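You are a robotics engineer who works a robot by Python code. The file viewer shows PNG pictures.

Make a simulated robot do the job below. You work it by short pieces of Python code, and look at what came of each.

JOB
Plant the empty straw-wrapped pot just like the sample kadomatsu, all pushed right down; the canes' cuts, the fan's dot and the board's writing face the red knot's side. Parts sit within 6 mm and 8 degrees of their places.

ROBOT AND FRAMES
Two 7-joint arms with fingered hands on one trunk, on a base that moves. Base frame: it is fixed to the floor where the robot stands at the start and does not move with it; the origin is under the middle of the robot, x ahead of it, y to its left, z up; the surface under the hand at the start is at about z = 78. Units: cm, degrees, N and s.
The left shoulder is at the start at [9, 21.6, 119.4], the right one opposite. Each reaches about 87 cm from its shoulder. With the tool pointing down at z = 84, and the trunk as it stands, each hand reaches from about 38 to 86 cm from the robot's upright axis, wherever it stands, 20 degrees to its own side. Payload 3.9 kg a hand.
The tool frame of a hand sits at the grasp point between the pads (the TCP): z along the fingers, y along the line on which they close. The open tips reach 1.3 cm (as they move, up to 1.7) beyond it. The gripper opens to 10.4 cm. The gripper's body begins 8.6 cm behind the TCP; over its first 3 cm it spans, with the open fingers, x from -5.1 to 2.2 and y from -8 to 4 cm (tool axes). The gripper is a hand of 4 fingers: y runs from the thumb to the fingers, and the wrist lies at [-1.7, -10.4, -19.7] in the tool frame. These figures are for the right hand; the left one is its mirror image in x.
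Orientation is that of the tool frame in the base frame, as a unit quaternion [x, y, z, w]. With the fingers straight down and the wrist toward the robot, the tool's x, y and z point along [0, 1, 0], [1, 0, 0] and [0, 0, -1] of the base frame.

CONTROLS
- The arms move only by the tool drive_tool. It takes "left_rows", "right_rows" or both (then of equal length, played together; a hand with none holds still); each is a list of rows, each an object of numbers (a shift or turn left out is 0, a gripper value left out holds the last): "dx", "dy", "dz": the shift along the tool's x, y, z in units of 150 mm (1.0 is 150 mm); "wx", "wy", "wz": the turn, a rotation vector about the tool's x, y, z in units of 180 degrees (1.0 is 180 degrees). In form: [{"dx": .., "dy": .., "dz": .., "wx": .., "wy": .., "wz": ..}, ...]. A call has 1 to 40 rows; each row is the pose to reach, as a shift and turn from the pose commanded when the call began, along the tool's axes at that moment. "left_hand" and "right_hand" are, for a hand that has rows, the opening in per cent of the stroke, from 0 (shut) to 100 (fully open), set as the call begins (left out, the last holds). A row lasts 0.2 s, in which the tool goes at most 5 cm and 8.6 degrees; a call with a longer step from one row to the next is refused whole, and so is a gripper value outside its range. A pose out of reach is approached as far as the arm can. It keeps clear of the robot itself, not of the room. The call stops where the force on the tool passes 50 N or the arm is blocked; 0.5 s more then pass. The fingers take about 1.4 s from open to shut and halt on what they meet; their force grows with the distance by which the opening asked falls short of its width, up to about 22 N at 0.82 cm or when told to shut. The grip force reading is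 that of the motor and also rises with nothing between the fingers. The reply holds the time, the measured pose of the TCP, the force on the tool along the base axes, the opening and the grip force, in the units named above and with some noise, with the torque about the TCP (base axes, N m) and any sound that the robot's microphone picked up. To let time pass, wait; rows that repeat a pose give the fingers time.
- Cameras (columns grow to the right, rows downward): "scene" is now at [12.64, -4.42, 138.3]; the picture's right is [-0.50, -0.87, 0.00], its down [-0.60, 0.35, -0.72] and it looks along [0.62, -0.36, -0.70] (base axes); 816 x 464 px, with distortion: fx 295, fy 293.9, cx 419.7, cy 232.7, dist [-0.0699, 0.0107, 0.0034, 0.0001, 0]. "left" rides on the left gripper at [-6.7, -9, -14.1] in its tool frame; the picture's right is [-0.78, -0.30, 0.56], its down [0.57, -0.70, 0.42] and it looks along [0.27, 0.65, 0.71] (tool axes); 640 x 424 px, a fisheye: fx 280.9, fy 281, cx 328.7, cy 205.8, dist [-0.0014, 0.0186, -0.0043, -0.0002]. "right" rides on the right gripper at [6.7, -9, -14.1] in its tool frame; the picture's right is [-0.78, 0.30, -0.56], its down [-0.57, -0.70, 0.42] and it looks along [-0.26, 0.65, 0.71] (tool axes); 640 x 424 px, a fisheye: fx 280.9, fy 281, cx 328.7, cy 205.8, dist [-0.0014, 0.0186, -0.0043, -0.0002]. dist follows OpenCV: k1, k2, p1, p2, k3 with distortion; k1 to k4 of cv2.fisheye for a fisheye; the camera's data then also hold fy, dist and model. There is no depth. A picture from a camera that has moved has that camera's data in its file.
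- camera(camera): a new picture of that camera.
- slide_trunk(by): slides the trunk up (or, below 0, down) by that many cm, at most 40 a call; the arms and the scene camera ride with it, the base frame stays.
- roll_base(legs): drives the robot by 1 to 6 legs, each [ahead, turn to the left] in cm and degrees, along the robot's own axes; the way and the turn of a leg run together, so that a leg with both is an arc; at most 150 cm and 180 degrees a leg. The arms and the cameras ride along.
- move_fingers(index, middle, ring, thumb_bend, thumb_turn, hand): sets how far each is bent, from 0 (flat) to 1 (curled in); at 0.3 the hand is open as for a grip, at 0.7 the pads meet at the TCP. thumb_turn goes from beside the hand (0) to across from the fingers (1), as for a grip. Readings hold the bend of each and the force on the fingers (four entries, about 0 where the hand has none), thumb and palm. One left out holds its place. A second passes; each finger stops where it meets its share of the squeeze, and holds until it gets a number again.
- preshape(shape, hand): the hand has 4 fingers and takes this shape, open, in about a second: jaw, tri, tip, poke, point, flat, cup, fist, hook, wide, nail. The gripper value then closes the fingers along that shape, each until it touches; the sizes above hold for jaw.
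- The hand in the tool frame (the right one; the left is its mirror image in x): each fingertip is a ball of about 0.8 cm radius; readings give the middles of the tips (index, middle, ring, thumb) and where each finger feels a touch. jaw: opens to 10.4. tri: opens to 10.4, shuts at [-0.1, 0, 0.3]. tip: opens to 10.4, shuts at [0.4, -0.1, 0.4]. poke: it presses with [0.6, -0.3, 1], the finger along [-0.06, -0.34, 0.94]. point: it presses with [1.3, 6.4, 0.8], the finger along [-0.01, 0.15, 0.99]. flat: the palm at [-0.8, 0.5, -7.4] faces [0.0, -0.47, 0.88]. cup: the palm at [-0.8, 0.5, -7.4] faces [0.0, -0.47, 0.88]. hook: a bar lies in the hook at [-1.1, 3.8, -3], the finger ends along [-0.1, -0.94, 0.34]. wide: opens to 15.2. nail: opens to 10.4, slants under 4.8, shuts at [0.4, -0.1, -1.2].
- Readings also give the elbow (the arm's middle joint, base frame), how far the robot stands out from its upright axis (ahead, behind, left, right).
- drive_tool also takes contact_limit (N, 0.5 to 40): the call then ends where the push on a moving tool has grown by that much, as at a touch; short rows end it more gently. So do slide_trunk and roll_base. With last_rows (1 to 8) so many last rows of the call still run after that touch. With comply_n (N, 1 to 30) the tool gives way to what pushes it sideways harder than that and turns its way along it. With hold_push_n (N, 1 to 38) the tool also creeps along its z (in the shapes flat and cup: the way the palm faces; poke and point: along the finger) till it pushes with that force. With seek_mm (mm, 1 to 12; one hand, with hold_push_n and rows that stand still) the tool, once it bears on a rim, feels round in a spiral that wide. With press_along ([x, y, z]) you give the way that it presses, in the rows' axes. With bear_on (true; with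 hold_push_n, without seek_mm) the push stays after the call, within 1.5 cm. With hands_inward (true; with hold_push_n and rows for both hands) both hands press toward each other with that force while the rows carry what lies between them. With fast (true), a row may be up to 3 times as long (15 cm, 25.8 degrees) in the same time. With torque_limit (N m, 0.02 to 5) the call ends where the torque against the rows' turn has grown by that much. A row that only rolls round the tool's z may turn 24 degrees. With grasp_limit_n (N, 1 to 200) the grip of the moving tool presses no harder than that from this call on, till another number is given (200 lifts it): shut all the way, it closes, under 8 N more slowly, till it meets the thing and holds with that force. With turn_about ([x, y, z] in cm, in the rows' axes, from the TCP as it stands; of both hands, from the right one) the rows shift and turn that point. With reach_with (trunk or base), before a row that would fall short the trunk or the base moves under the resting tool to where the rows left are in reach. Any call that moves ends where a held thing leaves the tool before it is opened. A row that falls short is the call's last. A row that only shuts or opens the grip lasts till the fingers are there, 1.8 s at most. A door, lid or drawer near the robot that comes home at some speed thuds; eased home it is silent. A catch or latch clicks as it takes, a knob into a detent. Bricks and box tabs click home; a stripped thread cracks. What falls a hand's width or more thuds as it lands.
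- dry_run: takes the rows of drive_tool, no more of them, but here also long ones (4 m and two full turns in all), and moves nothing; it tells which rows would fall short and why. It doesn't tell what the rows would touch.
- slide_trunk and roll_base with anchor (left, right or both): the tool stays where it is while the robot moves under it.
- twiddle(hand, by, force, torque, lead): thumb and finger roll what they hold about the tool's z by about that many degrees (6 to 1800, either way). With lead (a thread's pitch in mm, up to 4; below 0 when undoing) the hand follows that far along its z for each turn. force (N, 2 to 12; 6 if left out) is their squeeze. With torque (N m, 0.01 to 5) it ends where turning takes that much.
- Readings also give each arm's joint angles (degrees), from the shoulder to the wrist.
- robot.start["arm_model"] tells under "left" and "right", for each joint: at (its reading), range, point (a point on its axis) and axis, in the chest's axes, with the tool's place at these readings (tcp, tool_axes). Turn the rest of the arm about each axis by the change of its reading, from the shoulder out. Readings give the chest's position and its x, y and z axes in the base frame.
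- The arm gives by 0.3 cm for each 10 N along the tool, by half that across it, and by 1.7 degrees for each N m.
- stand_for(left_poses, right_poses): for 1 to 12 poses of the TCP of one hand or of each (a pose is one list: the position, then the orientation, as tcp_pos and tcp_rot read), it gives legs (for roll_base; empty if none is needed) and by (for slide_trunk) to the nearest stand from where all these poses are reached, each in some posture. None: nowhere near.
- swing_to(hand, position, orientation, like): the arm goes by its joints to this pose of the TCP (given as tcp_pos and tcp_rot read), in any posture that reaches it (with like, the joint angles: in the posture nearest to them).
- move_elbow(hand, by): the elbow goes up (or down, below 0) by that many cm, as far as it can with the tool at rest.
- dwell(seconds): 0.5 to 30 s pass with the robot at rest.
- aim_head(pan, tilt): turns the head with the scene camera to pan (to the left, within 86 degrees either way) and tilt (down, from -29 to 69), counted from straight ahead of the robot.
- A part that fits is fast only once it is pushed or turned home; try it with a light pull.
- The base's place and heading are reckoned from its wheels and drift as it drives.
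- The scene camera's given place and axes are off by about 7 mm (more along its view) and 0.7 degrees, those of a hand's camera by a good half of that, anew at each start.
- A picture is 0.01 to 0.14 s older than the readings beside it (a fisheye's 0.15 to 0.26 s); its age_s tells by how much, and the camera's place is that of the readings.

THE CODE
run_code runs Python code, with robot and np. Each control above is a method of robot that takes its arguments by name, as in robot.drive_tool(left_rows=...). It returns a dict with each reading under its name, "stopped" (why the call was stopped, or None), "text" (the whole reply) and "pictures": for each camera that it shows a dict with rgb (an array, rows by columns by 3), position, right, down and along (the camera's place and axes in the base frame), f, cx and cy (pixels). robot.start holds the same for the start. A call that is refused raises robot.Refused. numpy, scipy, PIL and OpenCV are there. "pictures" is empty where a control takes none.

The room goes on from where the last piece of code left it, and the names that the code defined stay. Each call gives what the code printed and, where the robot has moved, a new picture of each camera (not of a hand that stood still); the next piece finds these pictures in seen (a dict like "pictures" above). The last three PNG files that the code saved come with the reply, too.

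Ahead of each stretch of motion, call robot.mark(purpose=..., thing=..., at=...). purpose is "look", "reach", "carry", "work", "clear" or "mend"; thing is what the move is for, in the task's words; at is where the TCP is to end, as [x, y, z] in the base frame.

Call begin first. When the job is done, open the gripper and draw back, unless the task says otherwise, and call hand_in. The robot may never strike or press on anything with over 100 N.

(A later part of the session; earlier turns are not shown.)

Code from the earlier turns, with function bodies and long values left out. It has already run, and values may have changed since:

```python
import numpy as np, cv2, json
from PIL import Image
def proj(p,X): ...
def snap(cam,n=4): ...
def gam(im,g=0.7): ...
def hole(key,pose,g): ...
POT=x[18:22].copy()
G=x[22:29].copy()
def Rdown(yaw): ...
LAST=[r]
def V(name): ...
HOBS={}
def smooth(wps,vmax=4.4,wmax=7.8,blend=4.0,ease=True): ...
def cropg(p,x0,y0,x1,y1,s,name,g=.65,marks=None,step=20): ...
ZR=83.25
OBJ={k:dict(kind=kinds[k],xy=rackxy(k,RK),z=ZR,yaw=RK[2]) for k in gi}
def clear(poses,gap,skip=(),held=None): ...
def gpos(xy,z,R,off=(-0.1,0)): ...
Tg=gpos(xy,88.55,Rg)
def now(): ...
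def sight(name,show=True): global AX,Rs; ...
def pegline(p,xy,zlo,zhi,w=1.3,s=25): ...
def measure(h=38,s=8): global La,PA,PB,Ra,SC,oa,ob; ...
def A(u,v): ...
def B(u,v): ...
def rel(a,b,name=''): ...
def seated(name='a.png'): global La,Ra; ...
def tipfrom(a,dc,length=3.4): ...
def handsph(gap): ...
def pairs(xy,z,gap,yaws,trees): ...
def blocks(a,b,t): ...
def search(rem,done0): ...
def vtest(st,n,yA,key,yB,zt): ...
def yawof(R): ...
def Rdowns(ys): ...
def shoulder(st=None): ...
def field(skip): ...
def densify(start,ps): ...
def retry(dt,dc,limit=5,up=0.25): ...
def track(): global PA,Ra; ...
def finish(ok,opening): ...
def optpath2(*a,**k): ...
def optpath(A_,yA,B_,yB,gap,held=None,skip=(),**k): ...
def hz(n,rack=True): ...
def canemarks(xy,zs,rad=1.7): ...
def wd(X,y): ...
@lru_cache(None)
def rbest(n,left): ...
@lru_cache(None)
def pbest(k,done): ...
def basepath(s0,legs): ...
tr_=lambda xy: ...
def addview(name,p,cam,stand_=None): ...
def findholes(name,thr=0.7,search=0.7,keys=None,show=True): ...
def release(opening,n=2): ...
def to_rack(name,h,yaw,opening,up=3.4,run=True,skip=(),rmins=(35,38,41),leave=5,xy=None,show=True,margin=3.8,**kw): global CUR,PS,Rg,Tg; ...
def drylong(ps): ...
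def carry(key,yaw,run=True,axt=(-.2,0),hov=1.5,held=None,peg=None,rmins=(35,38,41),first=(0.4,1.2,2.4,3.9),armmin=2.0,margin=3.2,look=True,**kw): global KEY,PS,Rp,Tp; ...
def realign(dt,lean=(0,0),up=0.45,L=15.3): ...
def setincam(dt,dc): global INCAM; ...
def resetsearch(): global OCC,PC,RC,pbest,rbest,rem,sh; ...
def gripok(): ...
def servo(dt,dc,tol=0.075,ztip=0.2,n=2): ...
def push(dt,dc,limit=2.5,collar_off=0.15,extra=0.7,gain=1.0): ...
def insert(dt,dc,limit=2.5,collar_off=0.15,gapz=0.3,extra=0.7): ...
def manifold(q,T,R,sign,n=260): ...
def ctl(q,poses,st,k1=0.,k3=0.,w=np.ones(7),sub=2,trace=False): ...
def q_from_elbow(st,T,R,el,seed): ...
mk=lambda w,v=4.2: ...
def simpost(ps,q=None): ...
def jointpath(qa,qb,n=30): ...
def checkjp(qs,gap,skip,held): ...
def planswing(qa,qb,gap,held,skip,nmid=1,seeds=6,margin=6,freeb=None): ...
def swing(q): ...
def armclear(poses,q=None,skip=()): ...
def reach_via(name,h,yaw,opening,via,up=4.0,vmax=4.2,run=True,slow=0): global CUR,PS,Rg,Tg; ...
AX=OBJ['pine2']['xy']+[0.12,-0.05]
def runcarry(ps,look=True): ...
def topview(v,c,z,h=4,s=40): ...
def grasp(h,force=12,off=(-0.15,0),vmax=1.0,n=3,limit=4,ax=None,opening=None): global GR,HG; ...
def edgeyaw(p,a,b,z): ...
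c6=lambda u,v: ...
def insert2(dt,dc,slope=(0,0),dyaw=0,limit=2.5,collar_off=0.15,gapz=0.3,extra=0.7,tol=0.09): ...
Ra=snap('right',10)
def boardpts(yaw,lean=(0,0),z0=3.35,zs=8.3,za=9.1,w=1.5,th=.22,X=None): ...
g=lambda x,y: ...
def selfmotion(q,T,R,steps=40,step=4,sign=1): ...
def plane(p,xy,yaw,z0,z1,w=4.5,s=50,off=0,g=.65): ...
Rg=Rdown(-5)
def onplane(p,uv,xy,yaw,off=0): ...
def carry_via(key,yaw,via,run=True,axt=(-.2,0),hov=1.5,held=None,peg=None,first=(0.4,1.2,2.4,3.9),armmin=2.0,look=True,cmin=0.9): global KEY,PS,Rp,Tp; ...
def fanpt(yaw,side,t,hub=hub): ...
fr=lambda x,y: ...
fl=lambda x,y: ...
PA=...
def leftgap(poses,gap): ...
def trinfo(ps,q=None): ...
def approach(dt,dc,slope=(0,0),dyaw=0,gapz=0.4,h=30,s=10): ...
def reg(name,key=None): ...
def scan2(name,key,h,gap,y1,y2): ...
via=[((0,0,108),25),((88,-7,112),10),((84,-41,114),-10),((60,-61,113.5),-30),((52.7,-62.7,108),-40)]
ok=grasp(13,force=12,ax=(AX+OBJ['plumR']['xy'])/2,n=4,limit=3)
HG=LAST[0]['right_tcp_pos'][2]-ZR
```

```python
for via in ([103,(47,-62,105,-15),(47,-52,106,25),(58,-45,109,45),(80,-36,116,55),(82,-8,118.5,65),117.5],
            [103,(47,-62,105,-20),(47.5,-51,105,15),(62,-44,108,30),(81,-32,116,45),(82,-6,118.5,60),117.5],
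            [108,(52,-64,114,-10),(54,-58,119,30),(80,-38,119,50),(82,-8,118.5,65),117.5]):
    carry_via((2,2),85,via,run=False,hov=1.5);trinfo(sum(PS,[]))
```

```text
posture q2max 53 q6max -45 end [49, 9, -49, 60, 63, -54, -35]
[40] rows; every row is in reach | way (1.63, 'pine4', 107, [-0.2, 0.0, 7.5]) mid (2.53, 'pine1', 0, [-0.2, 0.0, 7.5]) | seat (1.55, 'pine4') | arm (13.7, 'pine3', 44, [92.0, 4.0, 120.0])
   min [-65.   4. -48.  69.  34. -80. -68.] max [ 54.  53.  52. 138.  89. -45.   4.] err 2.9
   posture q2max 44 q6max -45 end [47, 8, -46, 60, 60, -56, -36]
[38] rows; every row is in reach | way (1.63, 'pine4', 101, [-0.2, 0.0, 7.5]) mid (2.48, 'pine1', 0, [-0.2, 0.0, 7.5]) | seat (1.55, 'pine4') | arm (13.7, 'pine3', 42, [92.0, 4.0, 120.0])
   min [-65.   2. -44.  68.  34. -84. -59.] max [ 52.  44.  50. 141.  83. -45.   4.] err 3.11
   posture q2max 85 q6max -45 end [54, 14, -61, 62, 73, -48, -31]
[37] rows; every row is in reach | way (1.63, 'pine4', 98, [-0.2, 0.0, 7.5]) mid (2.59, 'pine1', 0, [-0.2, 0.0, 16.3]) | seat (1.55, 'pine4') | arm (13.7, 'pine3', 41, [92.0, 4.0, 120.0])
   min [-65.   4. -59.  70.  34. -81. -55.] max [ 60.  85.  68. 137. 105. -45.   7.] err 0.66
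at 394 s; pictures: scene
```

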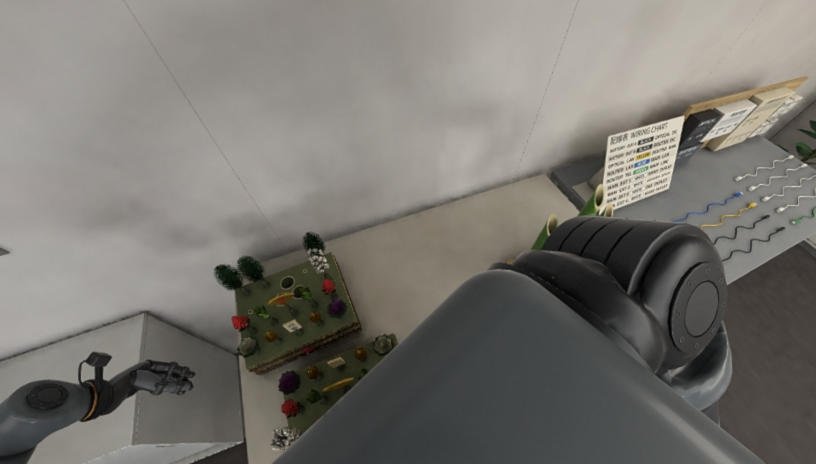

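```python
ok=carry_via((2,2),85,[103,(47,-62,105,-18),(47.5,-51,105,20),(62,-44,108,32),(81,-32,116,45),(82,-6,118.5,60),117.5],run=True,hov=1.5,cmin=2.2);print(ok,LAST[0]['right_finger forces'])
```

```text
posture q2max 45 q6max -45 end [47, 8, -46, 60, 60, -56, -36]
[39] rows; every row is in reach | way (1.63, 'pine4', 104, [-0.2, 0.0, 7.5]) mid (2.37, 'pine1', 0, [-0.2, 0.0, 7.5]) | seat (1.55, 'pine4') | arm (13.7, 'pine3', 43, [92.0, 4.0, 120.0])
t=402.7 stop=None pos=[91.15, 14.83, 104.82] F=[0.5, -0.3, 0.1] M=[0.02, 0.0, 0.02] gap=2.67 ff=[4.1, 7.3, 0.0, 0.0, 11.1, 0.0]
tips [[0.84, 1.79, 0.42], [-1.07, 2.04, 0.39], [-3.01, -0.49, -6.39], [0.02, -2.57, 0.3]] q [47.9, 11.9, -45.8, 69.6, 59.8, -61.1, -29.8]
holes seen 4 3
True [4.1, 7.3, 0.0, 0.0, 11.1, 0.0]
at 403 s; pictures: scene, right, a.png
```

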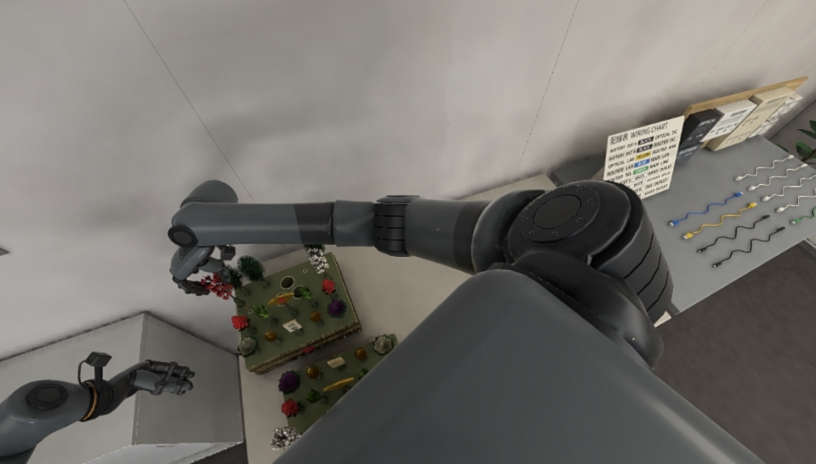

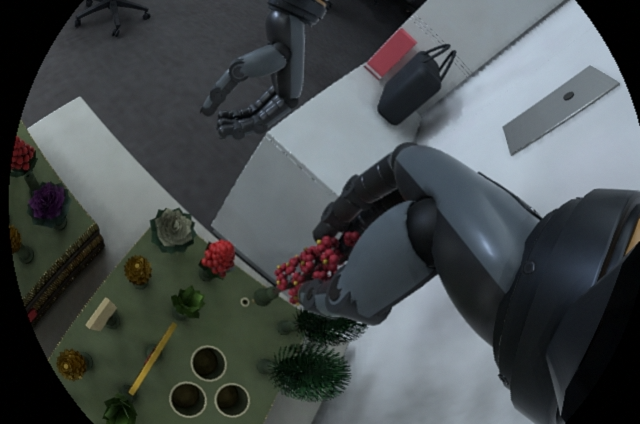

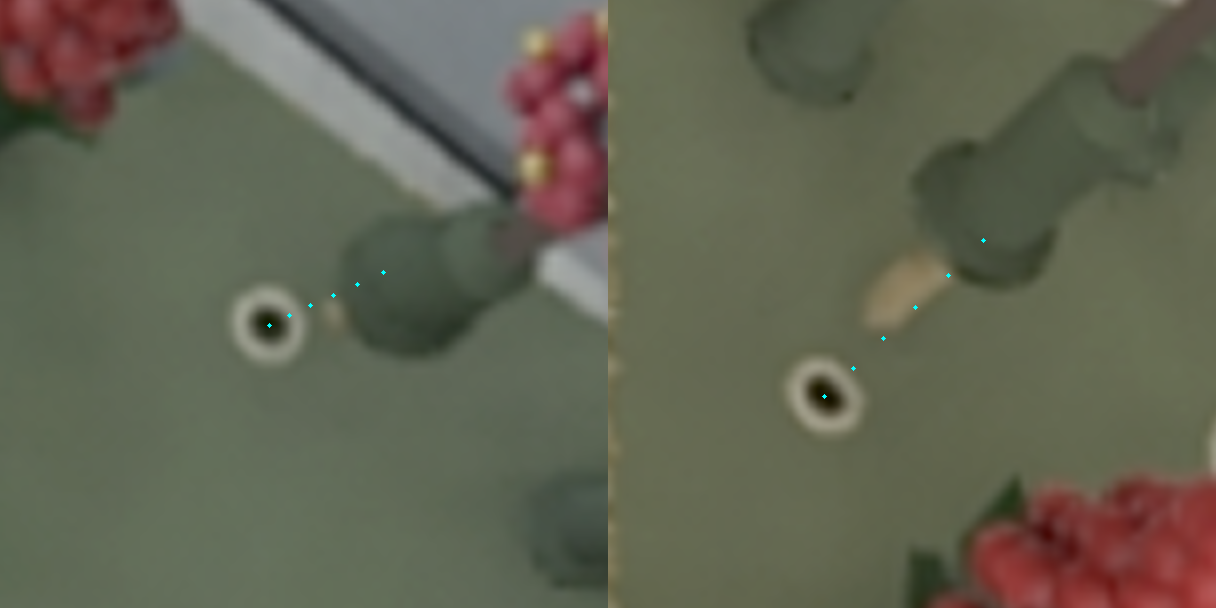

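```python
addview('RaPR',Ra,'right',1);PApr=PA;Rapr=Ra
dt=rel((322,320),(870,323),'tip');dc=rel((412,286),(984,214),'collar');dh=rel((503,250),(1130,90),'holder top');print(list(HOBS['Ra']),list(HOBS['La']))
sl=(dh-dt)[:2]/(dh-dt)[2];print(sl)
dt[:2]=dt[:2]*.6+(dc[:2]-sl*(dc[2]-dt[2]))*.4
dt2,dc2=approach(dt,dc,slope=sl*(np.hypot(*sl)>0.03))
```

```text
tip [ 0.35 -0.02  1.69] [0.03, 0.03]
collar [ 0.37 -0.04  5.09] [0.04, 0.04]
holder top [ 0.28 -0.2   8.46] [0.05, 0.05]
[(2, 2), 'cB', 'cL', 'cR'] [(2, 2), (3, -1), 'cB']
[-0.01 -0.03]
holes seen 3 2
tracked [array([0.07, 0.03, 0.19]), array([ 0.07, -0.01,  3.6 ])] ['cB', 'cL', 'cR']
at 404 s; pictures: scene, right, a.png
```

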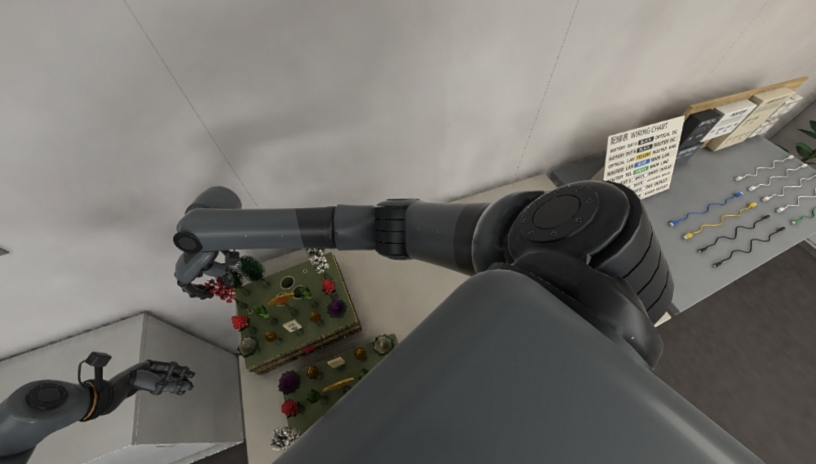

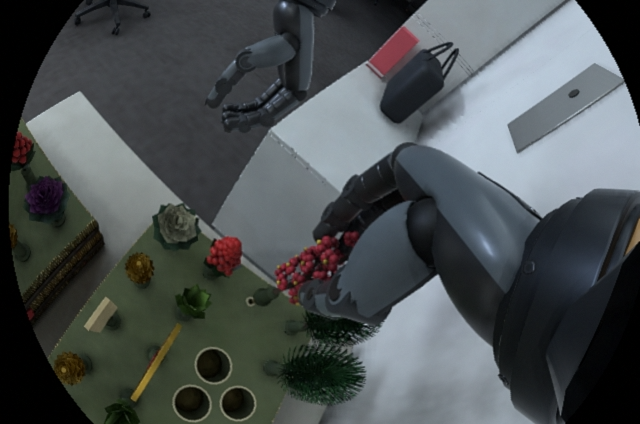

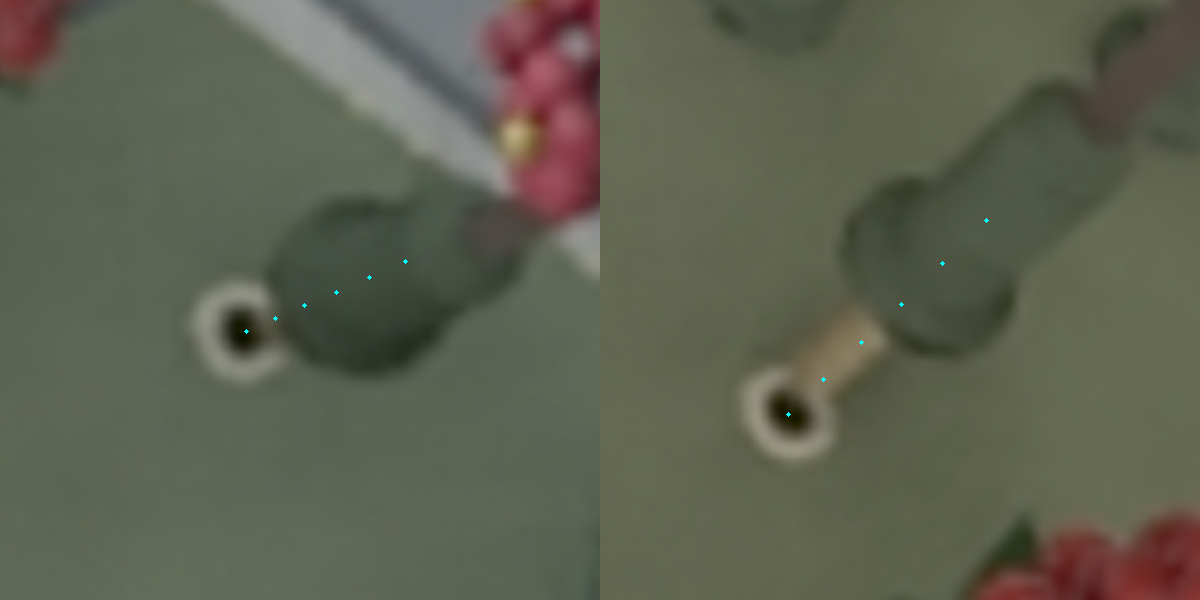

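```python
dt=rel((253,331),(796,396),'tip');dc=rel((365,288),(927,268),'collar')
dt[:2]=(dt[:2]+dc[:2]+dt2[:2])/3;dc[:2]=dt[:2];dt[2]=dc[2]-3.38;print(dt);setincam(dt,dc)
dt,dc=servo(dt,dc,tol=0.1)
ok=push(dt,dc);print(ok,LAST[0]['right_tcp_pos'][2]-POT[2],HG)
finish(ok or abs(LAST[0]['right_tcp_pos'][2]-POT[2]-HG)<0.25,48)
```

```text
tip [ 0.06 -0.02  0.25] [0.05, 0.05]
collar [ 0.1  -0.02  3.65] [0.01, 0.01]
[ 0.08 -0.01  0.27]
stopped [90.92, 14.75, 99.91] F=[-0.7, -0.8, 0.8] M=[-0.01, -0.02, 0.02] gap=2.65 ff=[3.9, 7.8, 0.0, 0.1, 11.6, 0.1] | tip [ 0.06  0.14 -3.22] collar [0.07 0.14 0.16]
True 13.108456750836638 13.069999999999993
open 5.0 [0.5, 1.1, 0.0]
at 409 s; pictures: scene, right, a.png
```

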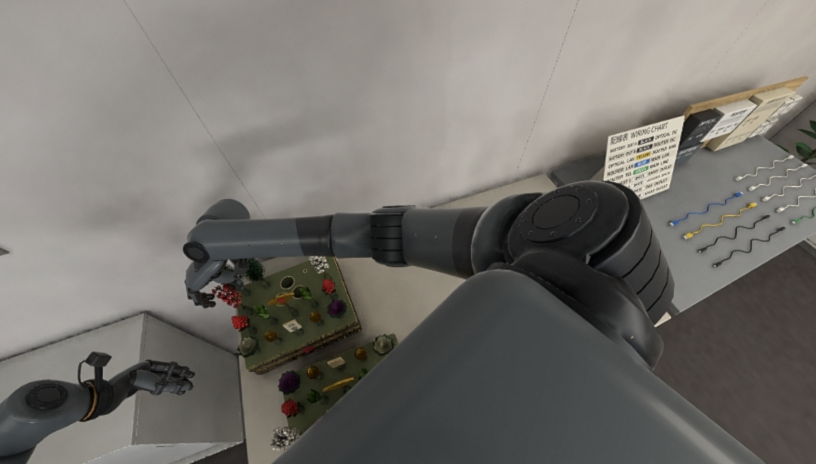

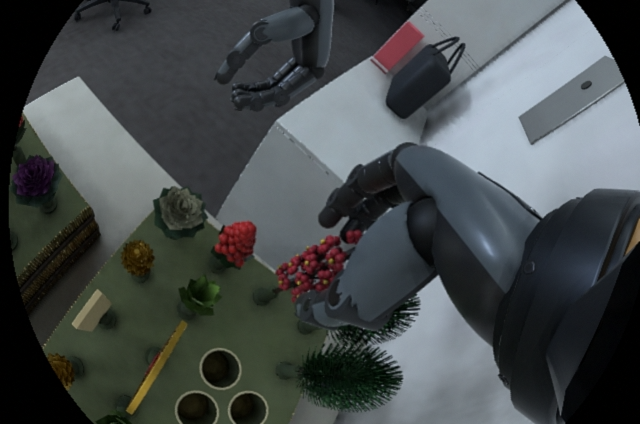

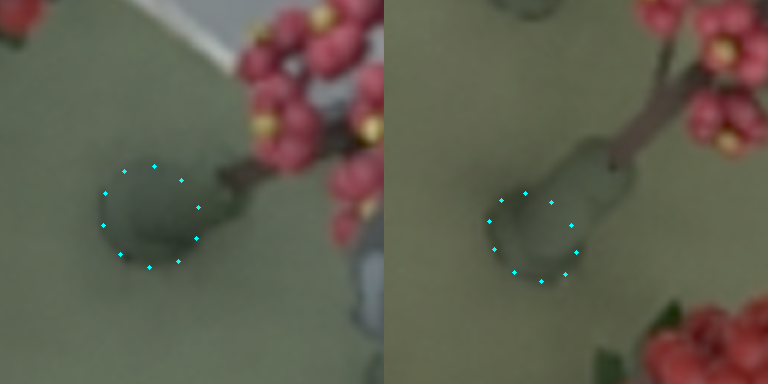

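```python
Rq=snap('right',10);addview('RsetPR',Rq,'right',1);findholes('RsetPR',show=False);Pq=reg('RsetPR','cL');print(list(HOBS['RsetPR']))
cen=(hole('cL',POT,G)+hole('cR',POT,G)+hole('cB',POT,G))/3
def tv(p,c,h,s,marks=(),g=.6):
    u=np.arange(-h,h,1/s);Vv,U=np.meshgrid(u,u,indexing='ij');P=np.c_[c[0]-Vv.ravel(),c[1]-U.ravel(),np.full(U.size,c[2])]
    uv=proj(p,P).astype(np.float32);im=cv2.remap(gam(p['rgb'],g),uv[:,0].reshape(U.shape),uv[:,1].reshape(U.shape),cv2.INTER_CUBIC)
    for m in marks: cv2.circle(im,(int(round((c[1]-m[1]+h)*s)),int(round((c[0]-m[0]+h)*s))),1,(0,255,255),-1)
    return im
a=np.linspace(0,2*np.pi,16,endpoint=False)
mk=np.vstack([hole(k,POT,G)[:2]+1.75*np.c_[np.cos(a),np.sin(a)] for k in ('cL','cR','cB')])
Image.fromarray(np.hstack([tv(PApr,cen,5.5,55,mk),tv(Pq,cen,5.5,55,mk)])).save('a.png')
ey=np.array([-np.sin(np.radians(POT[3])),np.cos(np.radians(POT[3]))])
Xf=hole((1,0),POT,G);Xb=hole((0,0),POT,G)
Image.fromarray(np.hstack([tv(PApr,Xf+[0,0,11],5,55,[Xf[:2]+ey*t for t in np.arange(-4.5,4.6,.5)]),tv(PApr,Xb+[0,0,8.3],5,55,[Xb[:2]+ey*t for t in np.arange(-4.5,4.6,.5)])])).save('b.png')
print('pine1');scan2('pine1',(3,-1),12,5.3,range(-100,101,10),range(0,41,10));print(LAST[0]['right_joint angles'])
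```

```text
['cL']
pine1
rack [(-100, (2.57, 'caneM'), 37), (-90, (2.05, 'caneM'), 37), (-80, (1.54, 'caneM'), 37), (-70, (1.01, 'caneM'), 37), (-60, (0.66, 'caneM'), 37), (-50, (0.57, 'caneM'), 38), (-40, (-0.09, 'caneM'), 39), (-30, (-0.63, 'caneM'), 40), (-20, (-0.72, 'caneM'), 41), (-10, (-0.19, 'caneM'), 43), (0, (0.44, 'caneM'), 44), (10, (0.11, 'caneM'), 45), (20, (0.05, 'caneM'), 47), (30, (0.32, 'caneM'), 48), (40, (0.86, 'caneM'), 49), (50, (1.25, 'caneM'), 50), (60, (1.61, 'caneM'), 51), (70, (1.85, 'caneM'), 52), (80, (2.01, 'caneM'), 52), (90, (1.83, 'caneT'), 53), (100, (1.43, 'caneM'), 53)]
pot [(0, (0.63, 'pine2'), 22.5, 52), (10, (0.95, 'pine2'), 24.0, 52), (20, (1.23, 'pine2'), 25.8, 52), (30, (0.87, 'pine2'), 27.8, 52), (40, (0.26, 'pine2'), 29.8, 53)]
[46.5, 9.0, -47.3, 62.4, 60.1, -55.9, -34.4]
at 409 s; pictures: a.png, b.png
```

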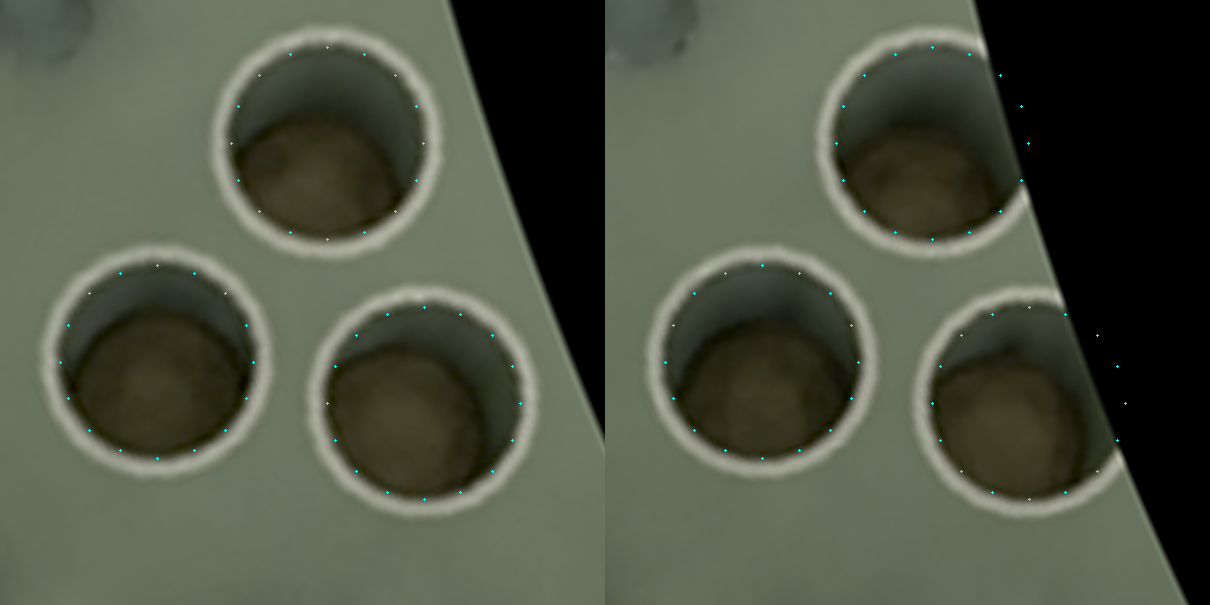

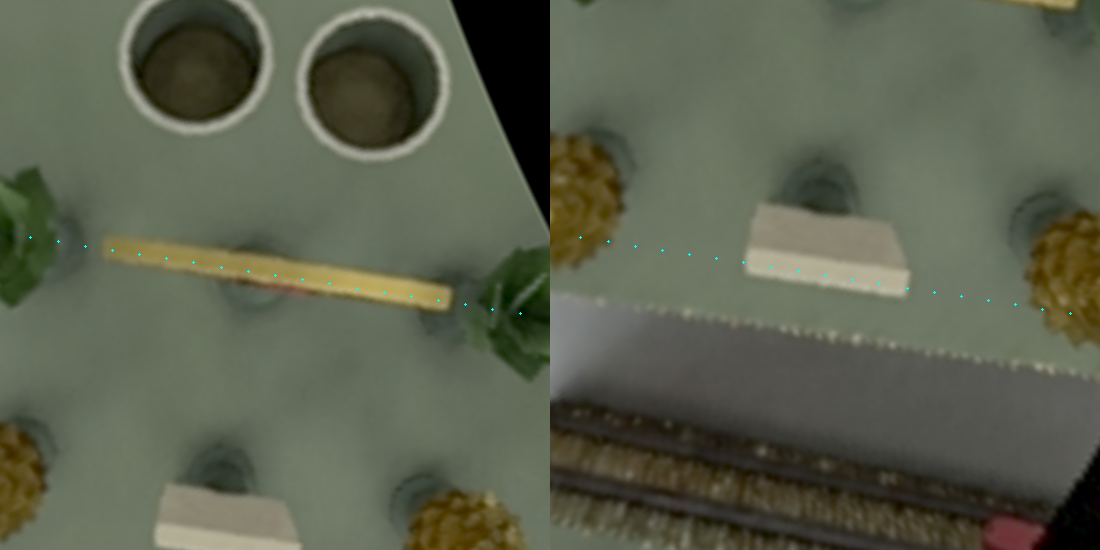

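```python
def reach_try(name,h,yaw,opening,via,up=4.0):
    reach_via(name,h,yaw,opening,via,up=up,run=False)
    T,R=now();f=[(T+[0,0,z],R) for z in (0.6,1.8)]
    W=[(np.r_[T[:2],via[0][0][2]],R)]+[(np.array(a,float),Rdown(b)) for a,b in via[1:]]+[(Tg+[0,0,up],Rg)];ps=f+smooth([f[-1]]+W,4.2,8,3.5);return trinfo(ps+[(Tg,Rg)])
for via in ([((0,0,109),85),((86,-7,110),55),((76,-32,108),45),((55,-52,108),55),((53.9,-56.5,104),60)],
            [((0,0,109),85),((87,-7,111),45),((78,-34,111),30),((55,-52,109),50),((53.9,-56.5,104),60)],
            [((0,0,109),85),((84,-7,109),60),((70,-32,106),55),((54.5,-53,106),60)]):
    reach_try('pine1',12,60,52,via,up=5.5)
```

```text
posture q2max 57 q6max -53 end [-52, 41, 33, 94, 100, -74, -100]
27 rows; every row is in reach | leave (1.88, 'pine4') | way (1.75, 'pine1', 68) (3.58, 'plumR', 0) | grip (1.69, 'caneM') | arm (5.5, 'caneT', 27)
   min [ -65.    9.  -47.   63.   44.  -78. -100.] max [ 48.  57.  46. 135. 105. -53.   2.] err 1.71
   posture q2max 53 q6max -56 end [-51, 39, 33, 94, 99, -75, -100]
28 rows; every row is in reach | leave (1.88, 'pine4') | way (1.75, 'pine1', 71) (3.55, 'plumR', 0) | grip (1.69, 'caneM') | arm (5.5, 'caneT', 28)
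   min [ -65.    9.  -47.   63.   36.  -79. -100.] max [ 48.  53.  48. 138. 104. -56.  13.] err 1.34
   posture q2max 60 q6max -49 end [-53, 43, 31, 94, 103, -72, -101]
26 rows; every row is in reach | leave (1.88, 'pine4') | way (1.75, 'pine1', 65) (3.44, 'plumW', 20) | grip (1.69, 'caneM') | arm (5.5, 'caneT', 26)
   min [ -65.    9.  -47.   63.   46.  -75. -101.] max [ 48.  60.  43. 138. 106. -49.  -3.] err 1.97
at 409 s; pictures: scene
```

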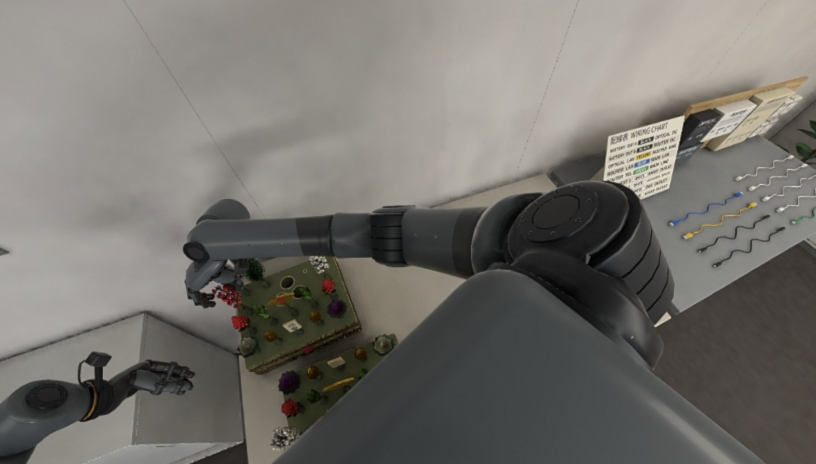

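```python
via=[((0,0,109.5),85),((86,-7,110.5),55),((76,-32,108.5),48),((55,-52,108),56),((53.9,-56.5,104.5),60)]
ok=reach_via('pine1',12,60,52,via,up=5.6,run=True);print(ok,LAST[0]['right_joint angles'])
if ok: addview('RsP1',Rs,'right',1)
```

```text
posture q2max 57 q6max -55 end [-52, 41, 33, 94, 100, -74, -100]
27 rows; every row is in reach | leave (1.88, 'pine4') | way (1.83, 'pine1', 68) (3.75, 'plumR', 0) | grip (1.69, 'caneM') | arm (5.5, 'caneT', 27)
t=414.5 stop=None pos=[53.78, -56.82, 101.05] F=[0.3, 0.4, -0.4] M=[0.0, 0.0, 0.0] gap=5.34 ff=[0.0, 0.1, 0.1, 0.0, 0.0, 0.0]
collar [ 53.75 -57.5 ] vs model [-0.2 -0.6] fit 0.011 cam tcp [ 53.8  -57.01 100.9 ]
True [-46.9, 29.1, 47.1, 103.4, 90.0, -91.2, -93.9]
at 415 s; pictures: scene, right, a.png
```

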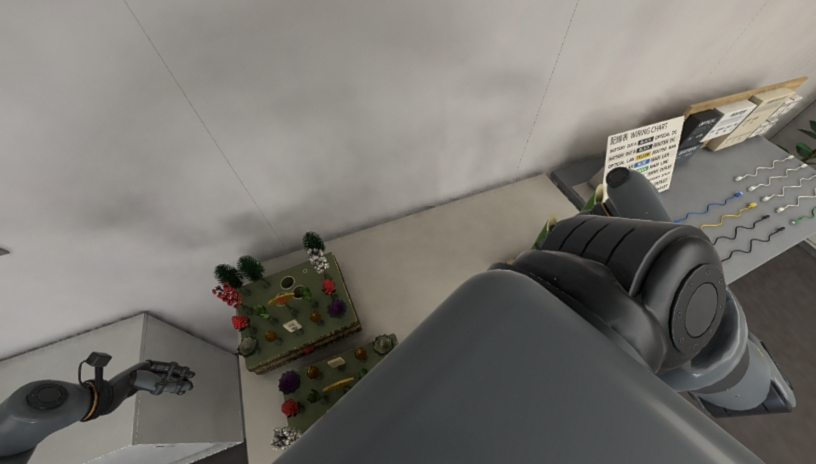

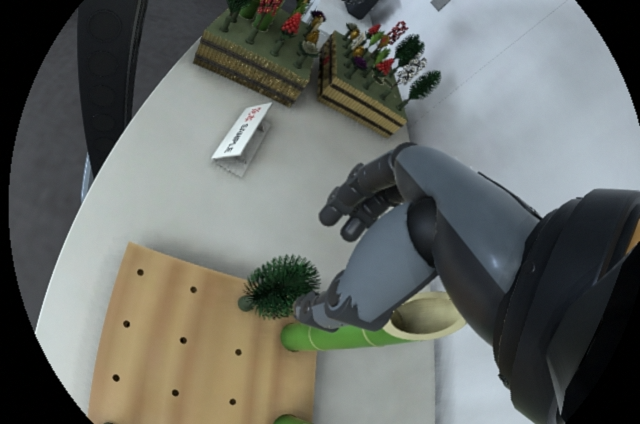

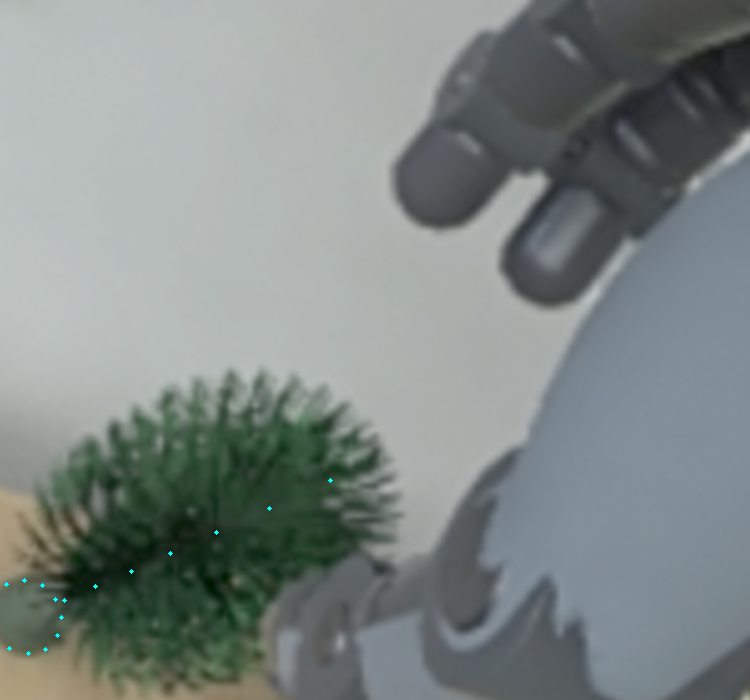

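```python
ax=(AX+OBJ['pine1']['xy'])/2
print(clear([(gpos(ax,ZR+11.9+z,Rg),Rg) for z in (0,1,2,3,4,5)],5.8,('pine1',)))
ok=grasp(11.9,force=12,ax=ax,n=4,limit=3,opening=55);print(ok,gripok())
HG=LAST[0]['right_tcp_pos'][2]-ZR;print(HG,LAST[0]['right_joint angles'])
for via in ([102,(55,-50,104,55),(66,-43,107,45),(88,-28,116,30),(94,-14,121,22),120.5],[102,(55,-50,104,55),(66,-43,107,45),(92,-24,112,30),(101,-8,112,20),110]):
    carry_via((3,-1),20,via,run=False,hov=1.5);trinfo(sum(PS,[]))
```

```text
(1.52, 'caneM', 0, [-3.2, 1.4, -9.4])
t=417.3 stop=None pos=[53.66, -56.93, 95.38] F=[0.5, 0.0, 0.8] M=[-0.02, -0.02, -0.01] gap=5.69 ff=[0.1, 0.0, 0.0, 0.0, 0.1, 0.0]
t=419.4 stop=None pos=[53.65, -56.94, 95.4] F=[0.7, -0.3, 0.2] M=[0.01, 0.02, 0.0] gap=3.87 ff=[3.7, 4.3, 0.1, 0.1, 8.3, 0.1] mean [0.02, -0.04, 0.05]
tips [[0.83, 2.5, 0.4], [-1.15, 2.75, 0.4], [-3.04, -0.6, -6.34], [-0.03, -3.05, 0.26]] touch [[0.54, 2.12, 0.37], [-1.14, 2.09, 0.42], None, [0.06, -2.43, 0.23]]
True True
12.150000000000006 [-42.8, 28.7, 42.1, 95.0, 86.2, -87.4, -99.5]
   posture q2max 36 q6max -59 end [21, 19, -38, 86, 7, -59, 36]
[29] rows; every row is in reach | way (0.68, 'pine2', 74, [-0.2, 0.0, 3.8]) mid (2.75, 'pine2', 51, [-0.2, 0.0, 15.4]) | seat (1.42, 'pine2') | arm (5.8, 'caneT', 0, [50.0, -67.0, 115.0])
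   min [-51.  20. -36.  93.  10. -91. -99.] max [ 32.  36.  48. 135.  90. -67.  35.] err 0.0
   posture q2max 31 q6max -61 end [18, 11, -31, 85, 3, -61, 28]
[28] rows; every row is in reach | way (0.43, 'pine2', 61, [-0.2, 0.0, 8.0]) mid (0.43, 'pine2', 55, [-0.2, 0.0, 8.0]) | seat (1.42, 'pine2') | arm (5.8, 'caneT', 0, [50.0, -67.0, 115.0])
   min [-51.  12. -29.  92.   4. -91. -99.] max [ 27.  31.  48. 134.  90. -68.  27.] err 0.0
at 419 s; pictures: scene, right
```

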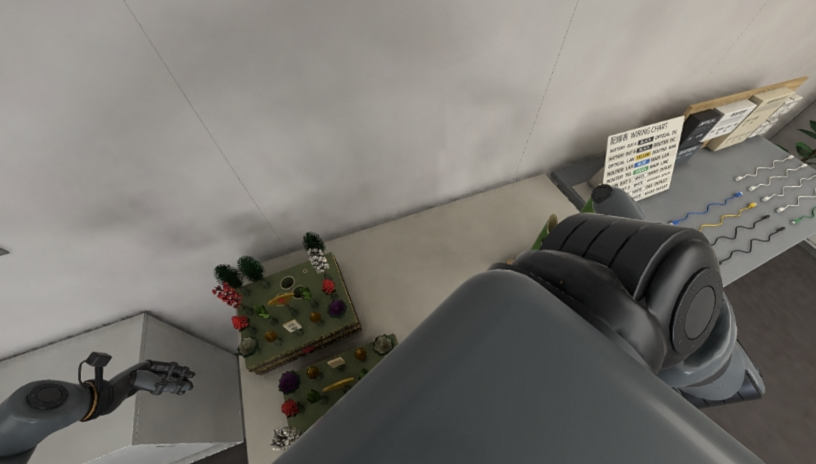

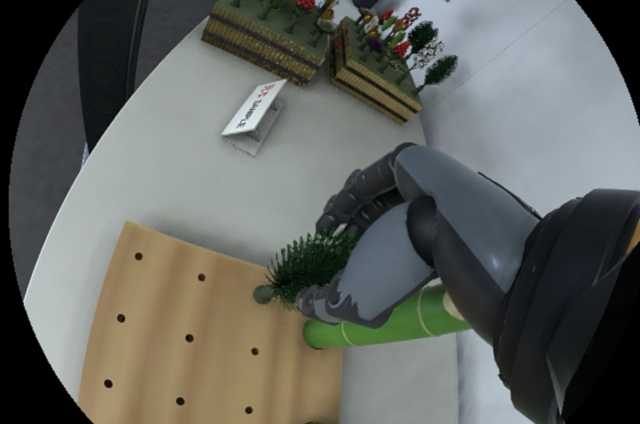

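```python
ok=carry_via((3,-1),20,[102,(55,-50,104,55),(66,-43,107,45),(88,-28,116.5,30),(94,-14,121.5,22),121],run=True,hov=1.6,axt=(-.9,0),cmin=2.2);print(ok,LAST[0]['right_finger forces'])
```

```text
posture q2max 37 q6max -60 end [22, 19, -39, 86, 7, -60, 37]
[30] rows; every row is in reach | way (1.29, 'pine2', 77, [-0.2, 0.0, 3.8]) mid (3.45, 'pine2', 52, [-0.2, 0.0, 15.4]) | seat (1.73, 'pine2') | arm (5.8, 'caneT', 0, [50.0, -67.0, 115.0])
t=425.8 stop=None pos=[94.73, -2.09, 103.72] F=[-1.2, -0.5, 0.0] M=[-0.01, -0.01, -0.04] gap=3.92 ff=[3.7, 4.9, 0.0, 0.0, 8.7, 0.0]
tips [[0.83, 2.5, 0.4], [-1.15, 2.75, 0.4], [-2.93, -0.44, -6.48], [-0.03, -3.05, 0.26]] q [22.8, 18.9, -35.8, 92.5, 8.6, -67.5, 34.5]
holes seen 4 2
True [3.7, 4.9, 0.0, 0.0, 8.7, 0.0]
at 426 s; pictures: scene, right, a.png
```

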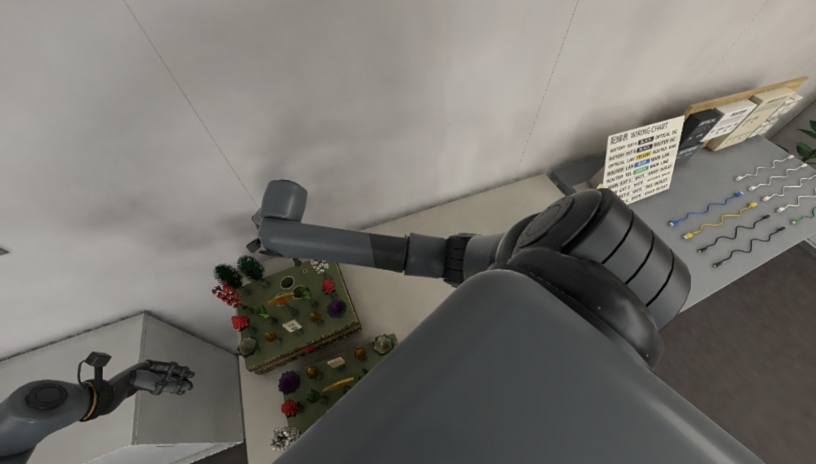

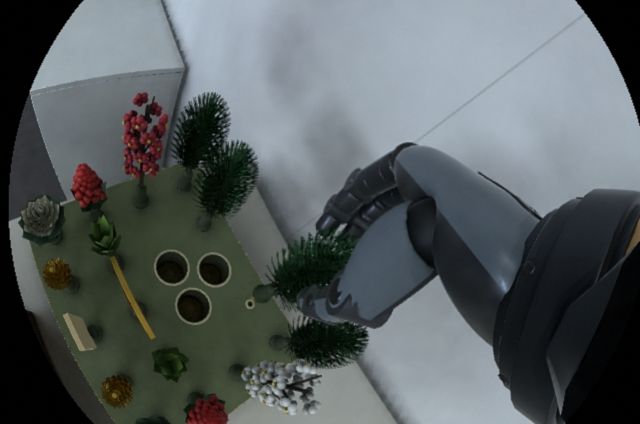

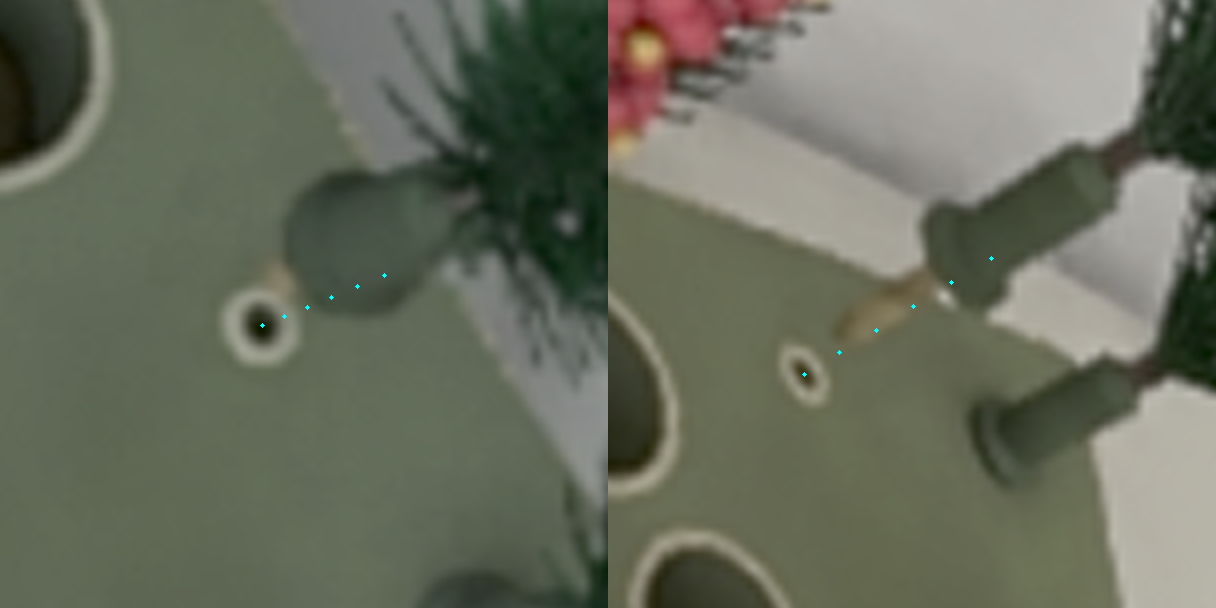

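```python
addview('RaP1',Ra,'right',1)
dt=rel((262,282),(838,338),'tip');dc=rel((354,244),(962,256),'collar');dh=rel((448,203),(1098,173),'holder top');print(list(HOBS['Ra']),list(HOBS['La']))
sl=(dh-dt)[:2]/(dh-dt)[2];print(sl)
dt[:2]=dt[:2]*.5+(dc[:2]-sl*(dc[2]-dt[2]))*.5
dt2,dc2=approach(dt,dc,slope=sl*(np.hypot(*sl)>0.03))
```

```text
tip [-0.09  0.64  1.58] [0.03, 0.03]
collar [0.04 0.54 4.79] [0.0, 0.0]
holder top [-0.02  0.54  8.03] [0.0, 0.0]
[(3, -1), 'cB', 'cL', 'cR'] [(3, -1), 'cB']
[ 0.01 -0.02]
holes seen 4 2
tracked [array([ 0.03, -0.03,  0.45]), array([ 0.11, -0.11,  3.66])] [(3, -1), 'cB', 'cL', 'cR']
at 427 s; pictures: scene, right, a.png
```

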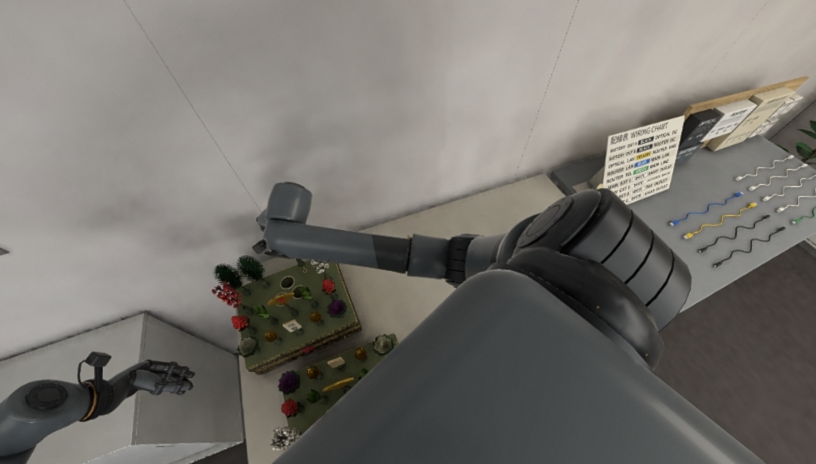

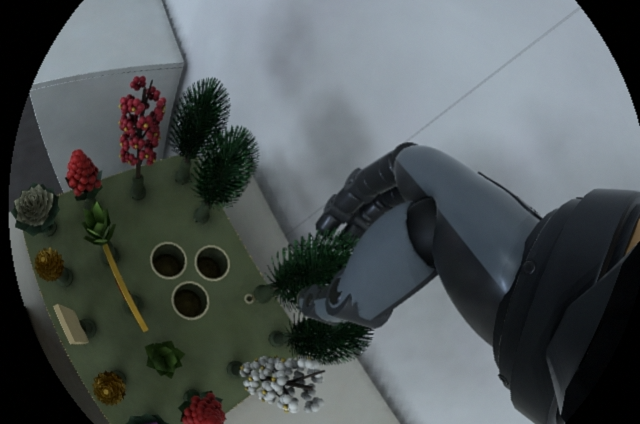

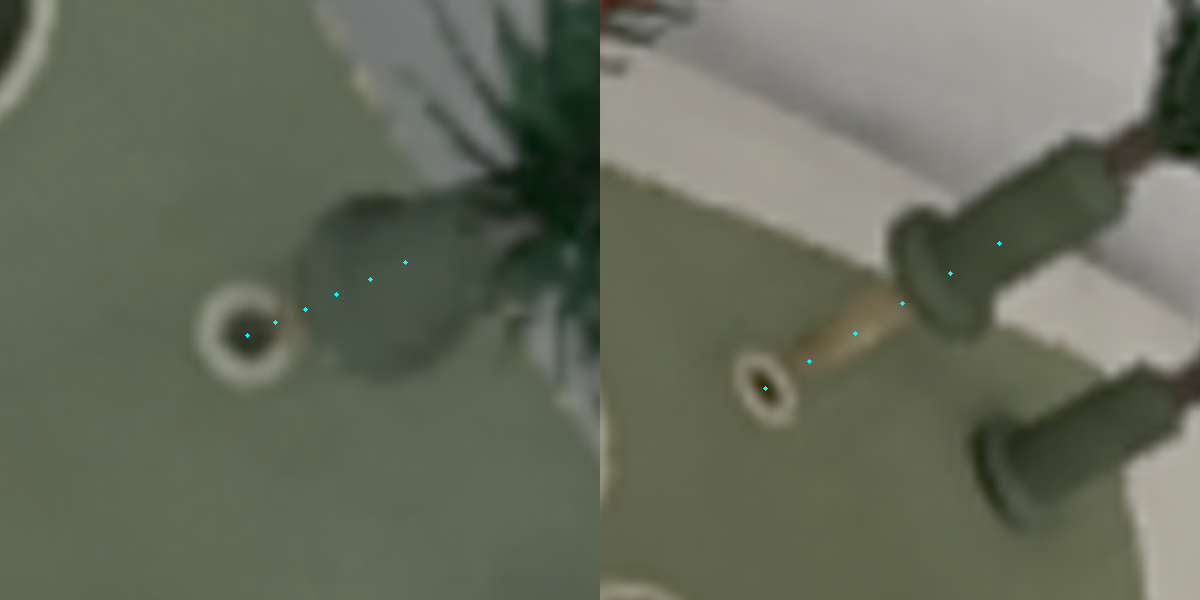

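```python
dt=rel((270,333),(787,370),'tip');dc=rel((384,287),(940,274),'collar');tipfrom((270,333),dc)
dt[:2]=(dt[:2]+dc[:2]+dt2[:2])/3;dc[:2]=dt[:2];dt[2]=dc[2]-3.3;print(dt);setincam(dt,dc)
dt,dc=servo(dt,dc,tol=0.085)
ok=push(dt,dc);print(ok,LAST[0]['right_tcp_pos'][2]-POT[2],HG)
finish(ok or abs(LAST[0]['right_tcp_pos'][2]-POT[2]-HG)<0.25,53)
```

```text
tip [ 0.1  -0.11  0.43] [0.02, 0.02]
collar [ 0.18 -0.2   3.69] [0.01, 0.01]
tip by right view [ 0.13 -0.13  0.29]
[ 0.1  -0.12  0.39]
  step: tip [ 0.07 -0.12  0.28]
  step: tip [-0.06  0.05  0.06]
stopped [94.69, -2.48, 99.12] F=[0.8, -0.7, 1.1] M=[-0.01, -0.05, 0.02] gap=3.91 ff=[4.5, 5.9, 0.0, 0.0, 10.5, 0.1] | tip [-0.1   0.19 -3.32] collar [-0.1   0.18 -0.02]
True 12.318456750836646 12.150000000000006
open 5.43 [0.2, -0.2, -0.1]
at 433 s; pictures: scene, right, a.png
```

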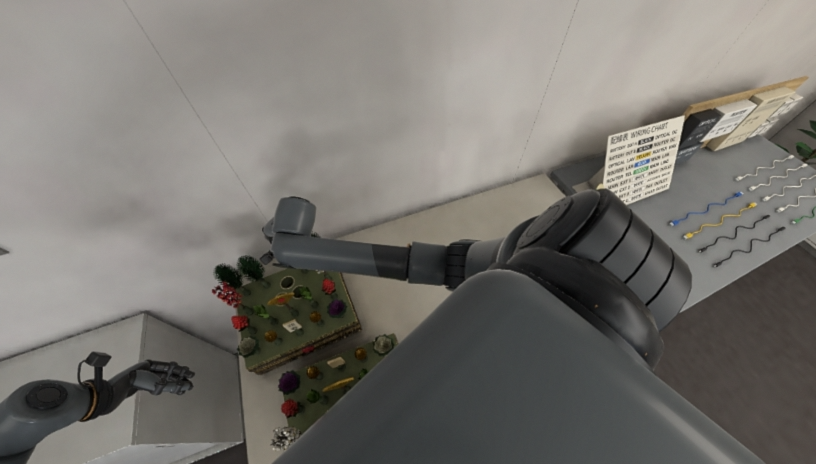

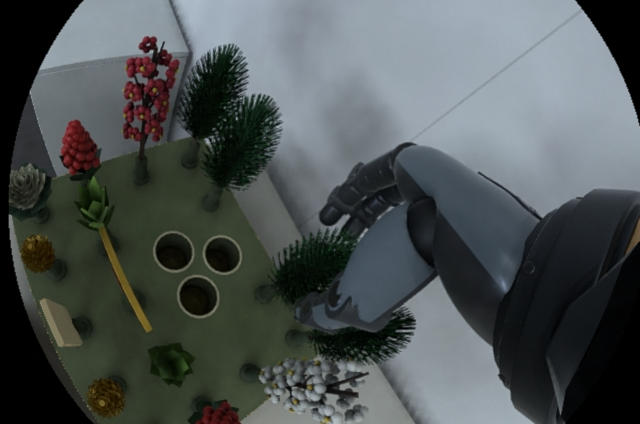

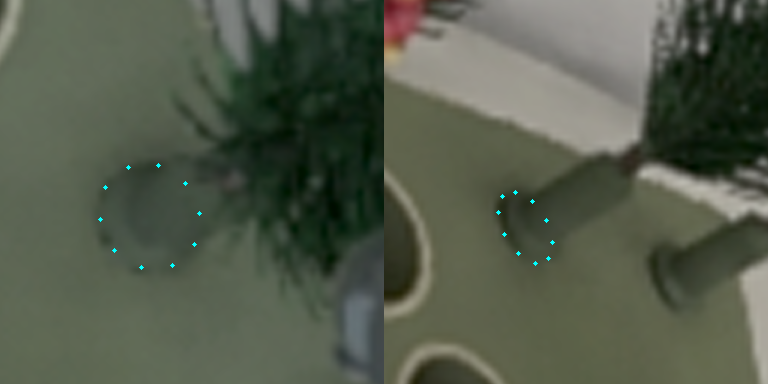

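```python
addview('RsetP1',snap('right',8),'right',1)
def cutpts(q,rad=None,n=36,inner=False):
    cx,cy,ztip,k,yaw,r=q;th=np.linspace(0,2*np.pi,n,endpoint=False);rr=r if rad is None else rad;a=np.radians(yaw)
    # yaw: the cut faces -x turned by yaw; the tip is at +x
    return np.c_[cx+rr*np.cos(th+a),cy+rr*np.sin(th+a),ztip-k*r+k*rr*np.cos(th)]
Q={'caneM':[60.2,-61.3,ZR+23,1.35,-12.2,1.72],'caneT':[57.7,-72.9,ZR+29.5,1.35,-12.2,1.72],'caneS':[55.3,-84.5,ZR+17,1.35,-12.2,1.72]}
def cutcrop(v,q,h=50,s=4,p=None,marks=True):
    p=V(v) if p is None else p;m=proj(p,cutpts(q));c=m.mean(0);im=cropg(p,c[0]-h,c[1]-h,c[0]+h,c[1]+h,s,None,g=.8,marks=m if marks else None);cv2.putText(im,str(v),(4,14),0,.5,(255,255,0),1);return im[:2*h*s-1,:2*h*s-1]
Image.fromarray(np.vstack([np.hstack([cutcrop(v,Q['caneS'],50,3) for v in ('RsW','RhB2','RsB2','RsFan')]),np.hstack([cutcrop(v,Q['caneM'],75,2) for v in ('RsPR','RhPR','RsP1','RsP3')]),np.hstack([cutcrop(v,Q['caneT'],50,3) for v in ('RsPR','RhPR','RsP3','RsP2')])])).save('a.png')
```

```text
at 433 s; pictures: a.png
```

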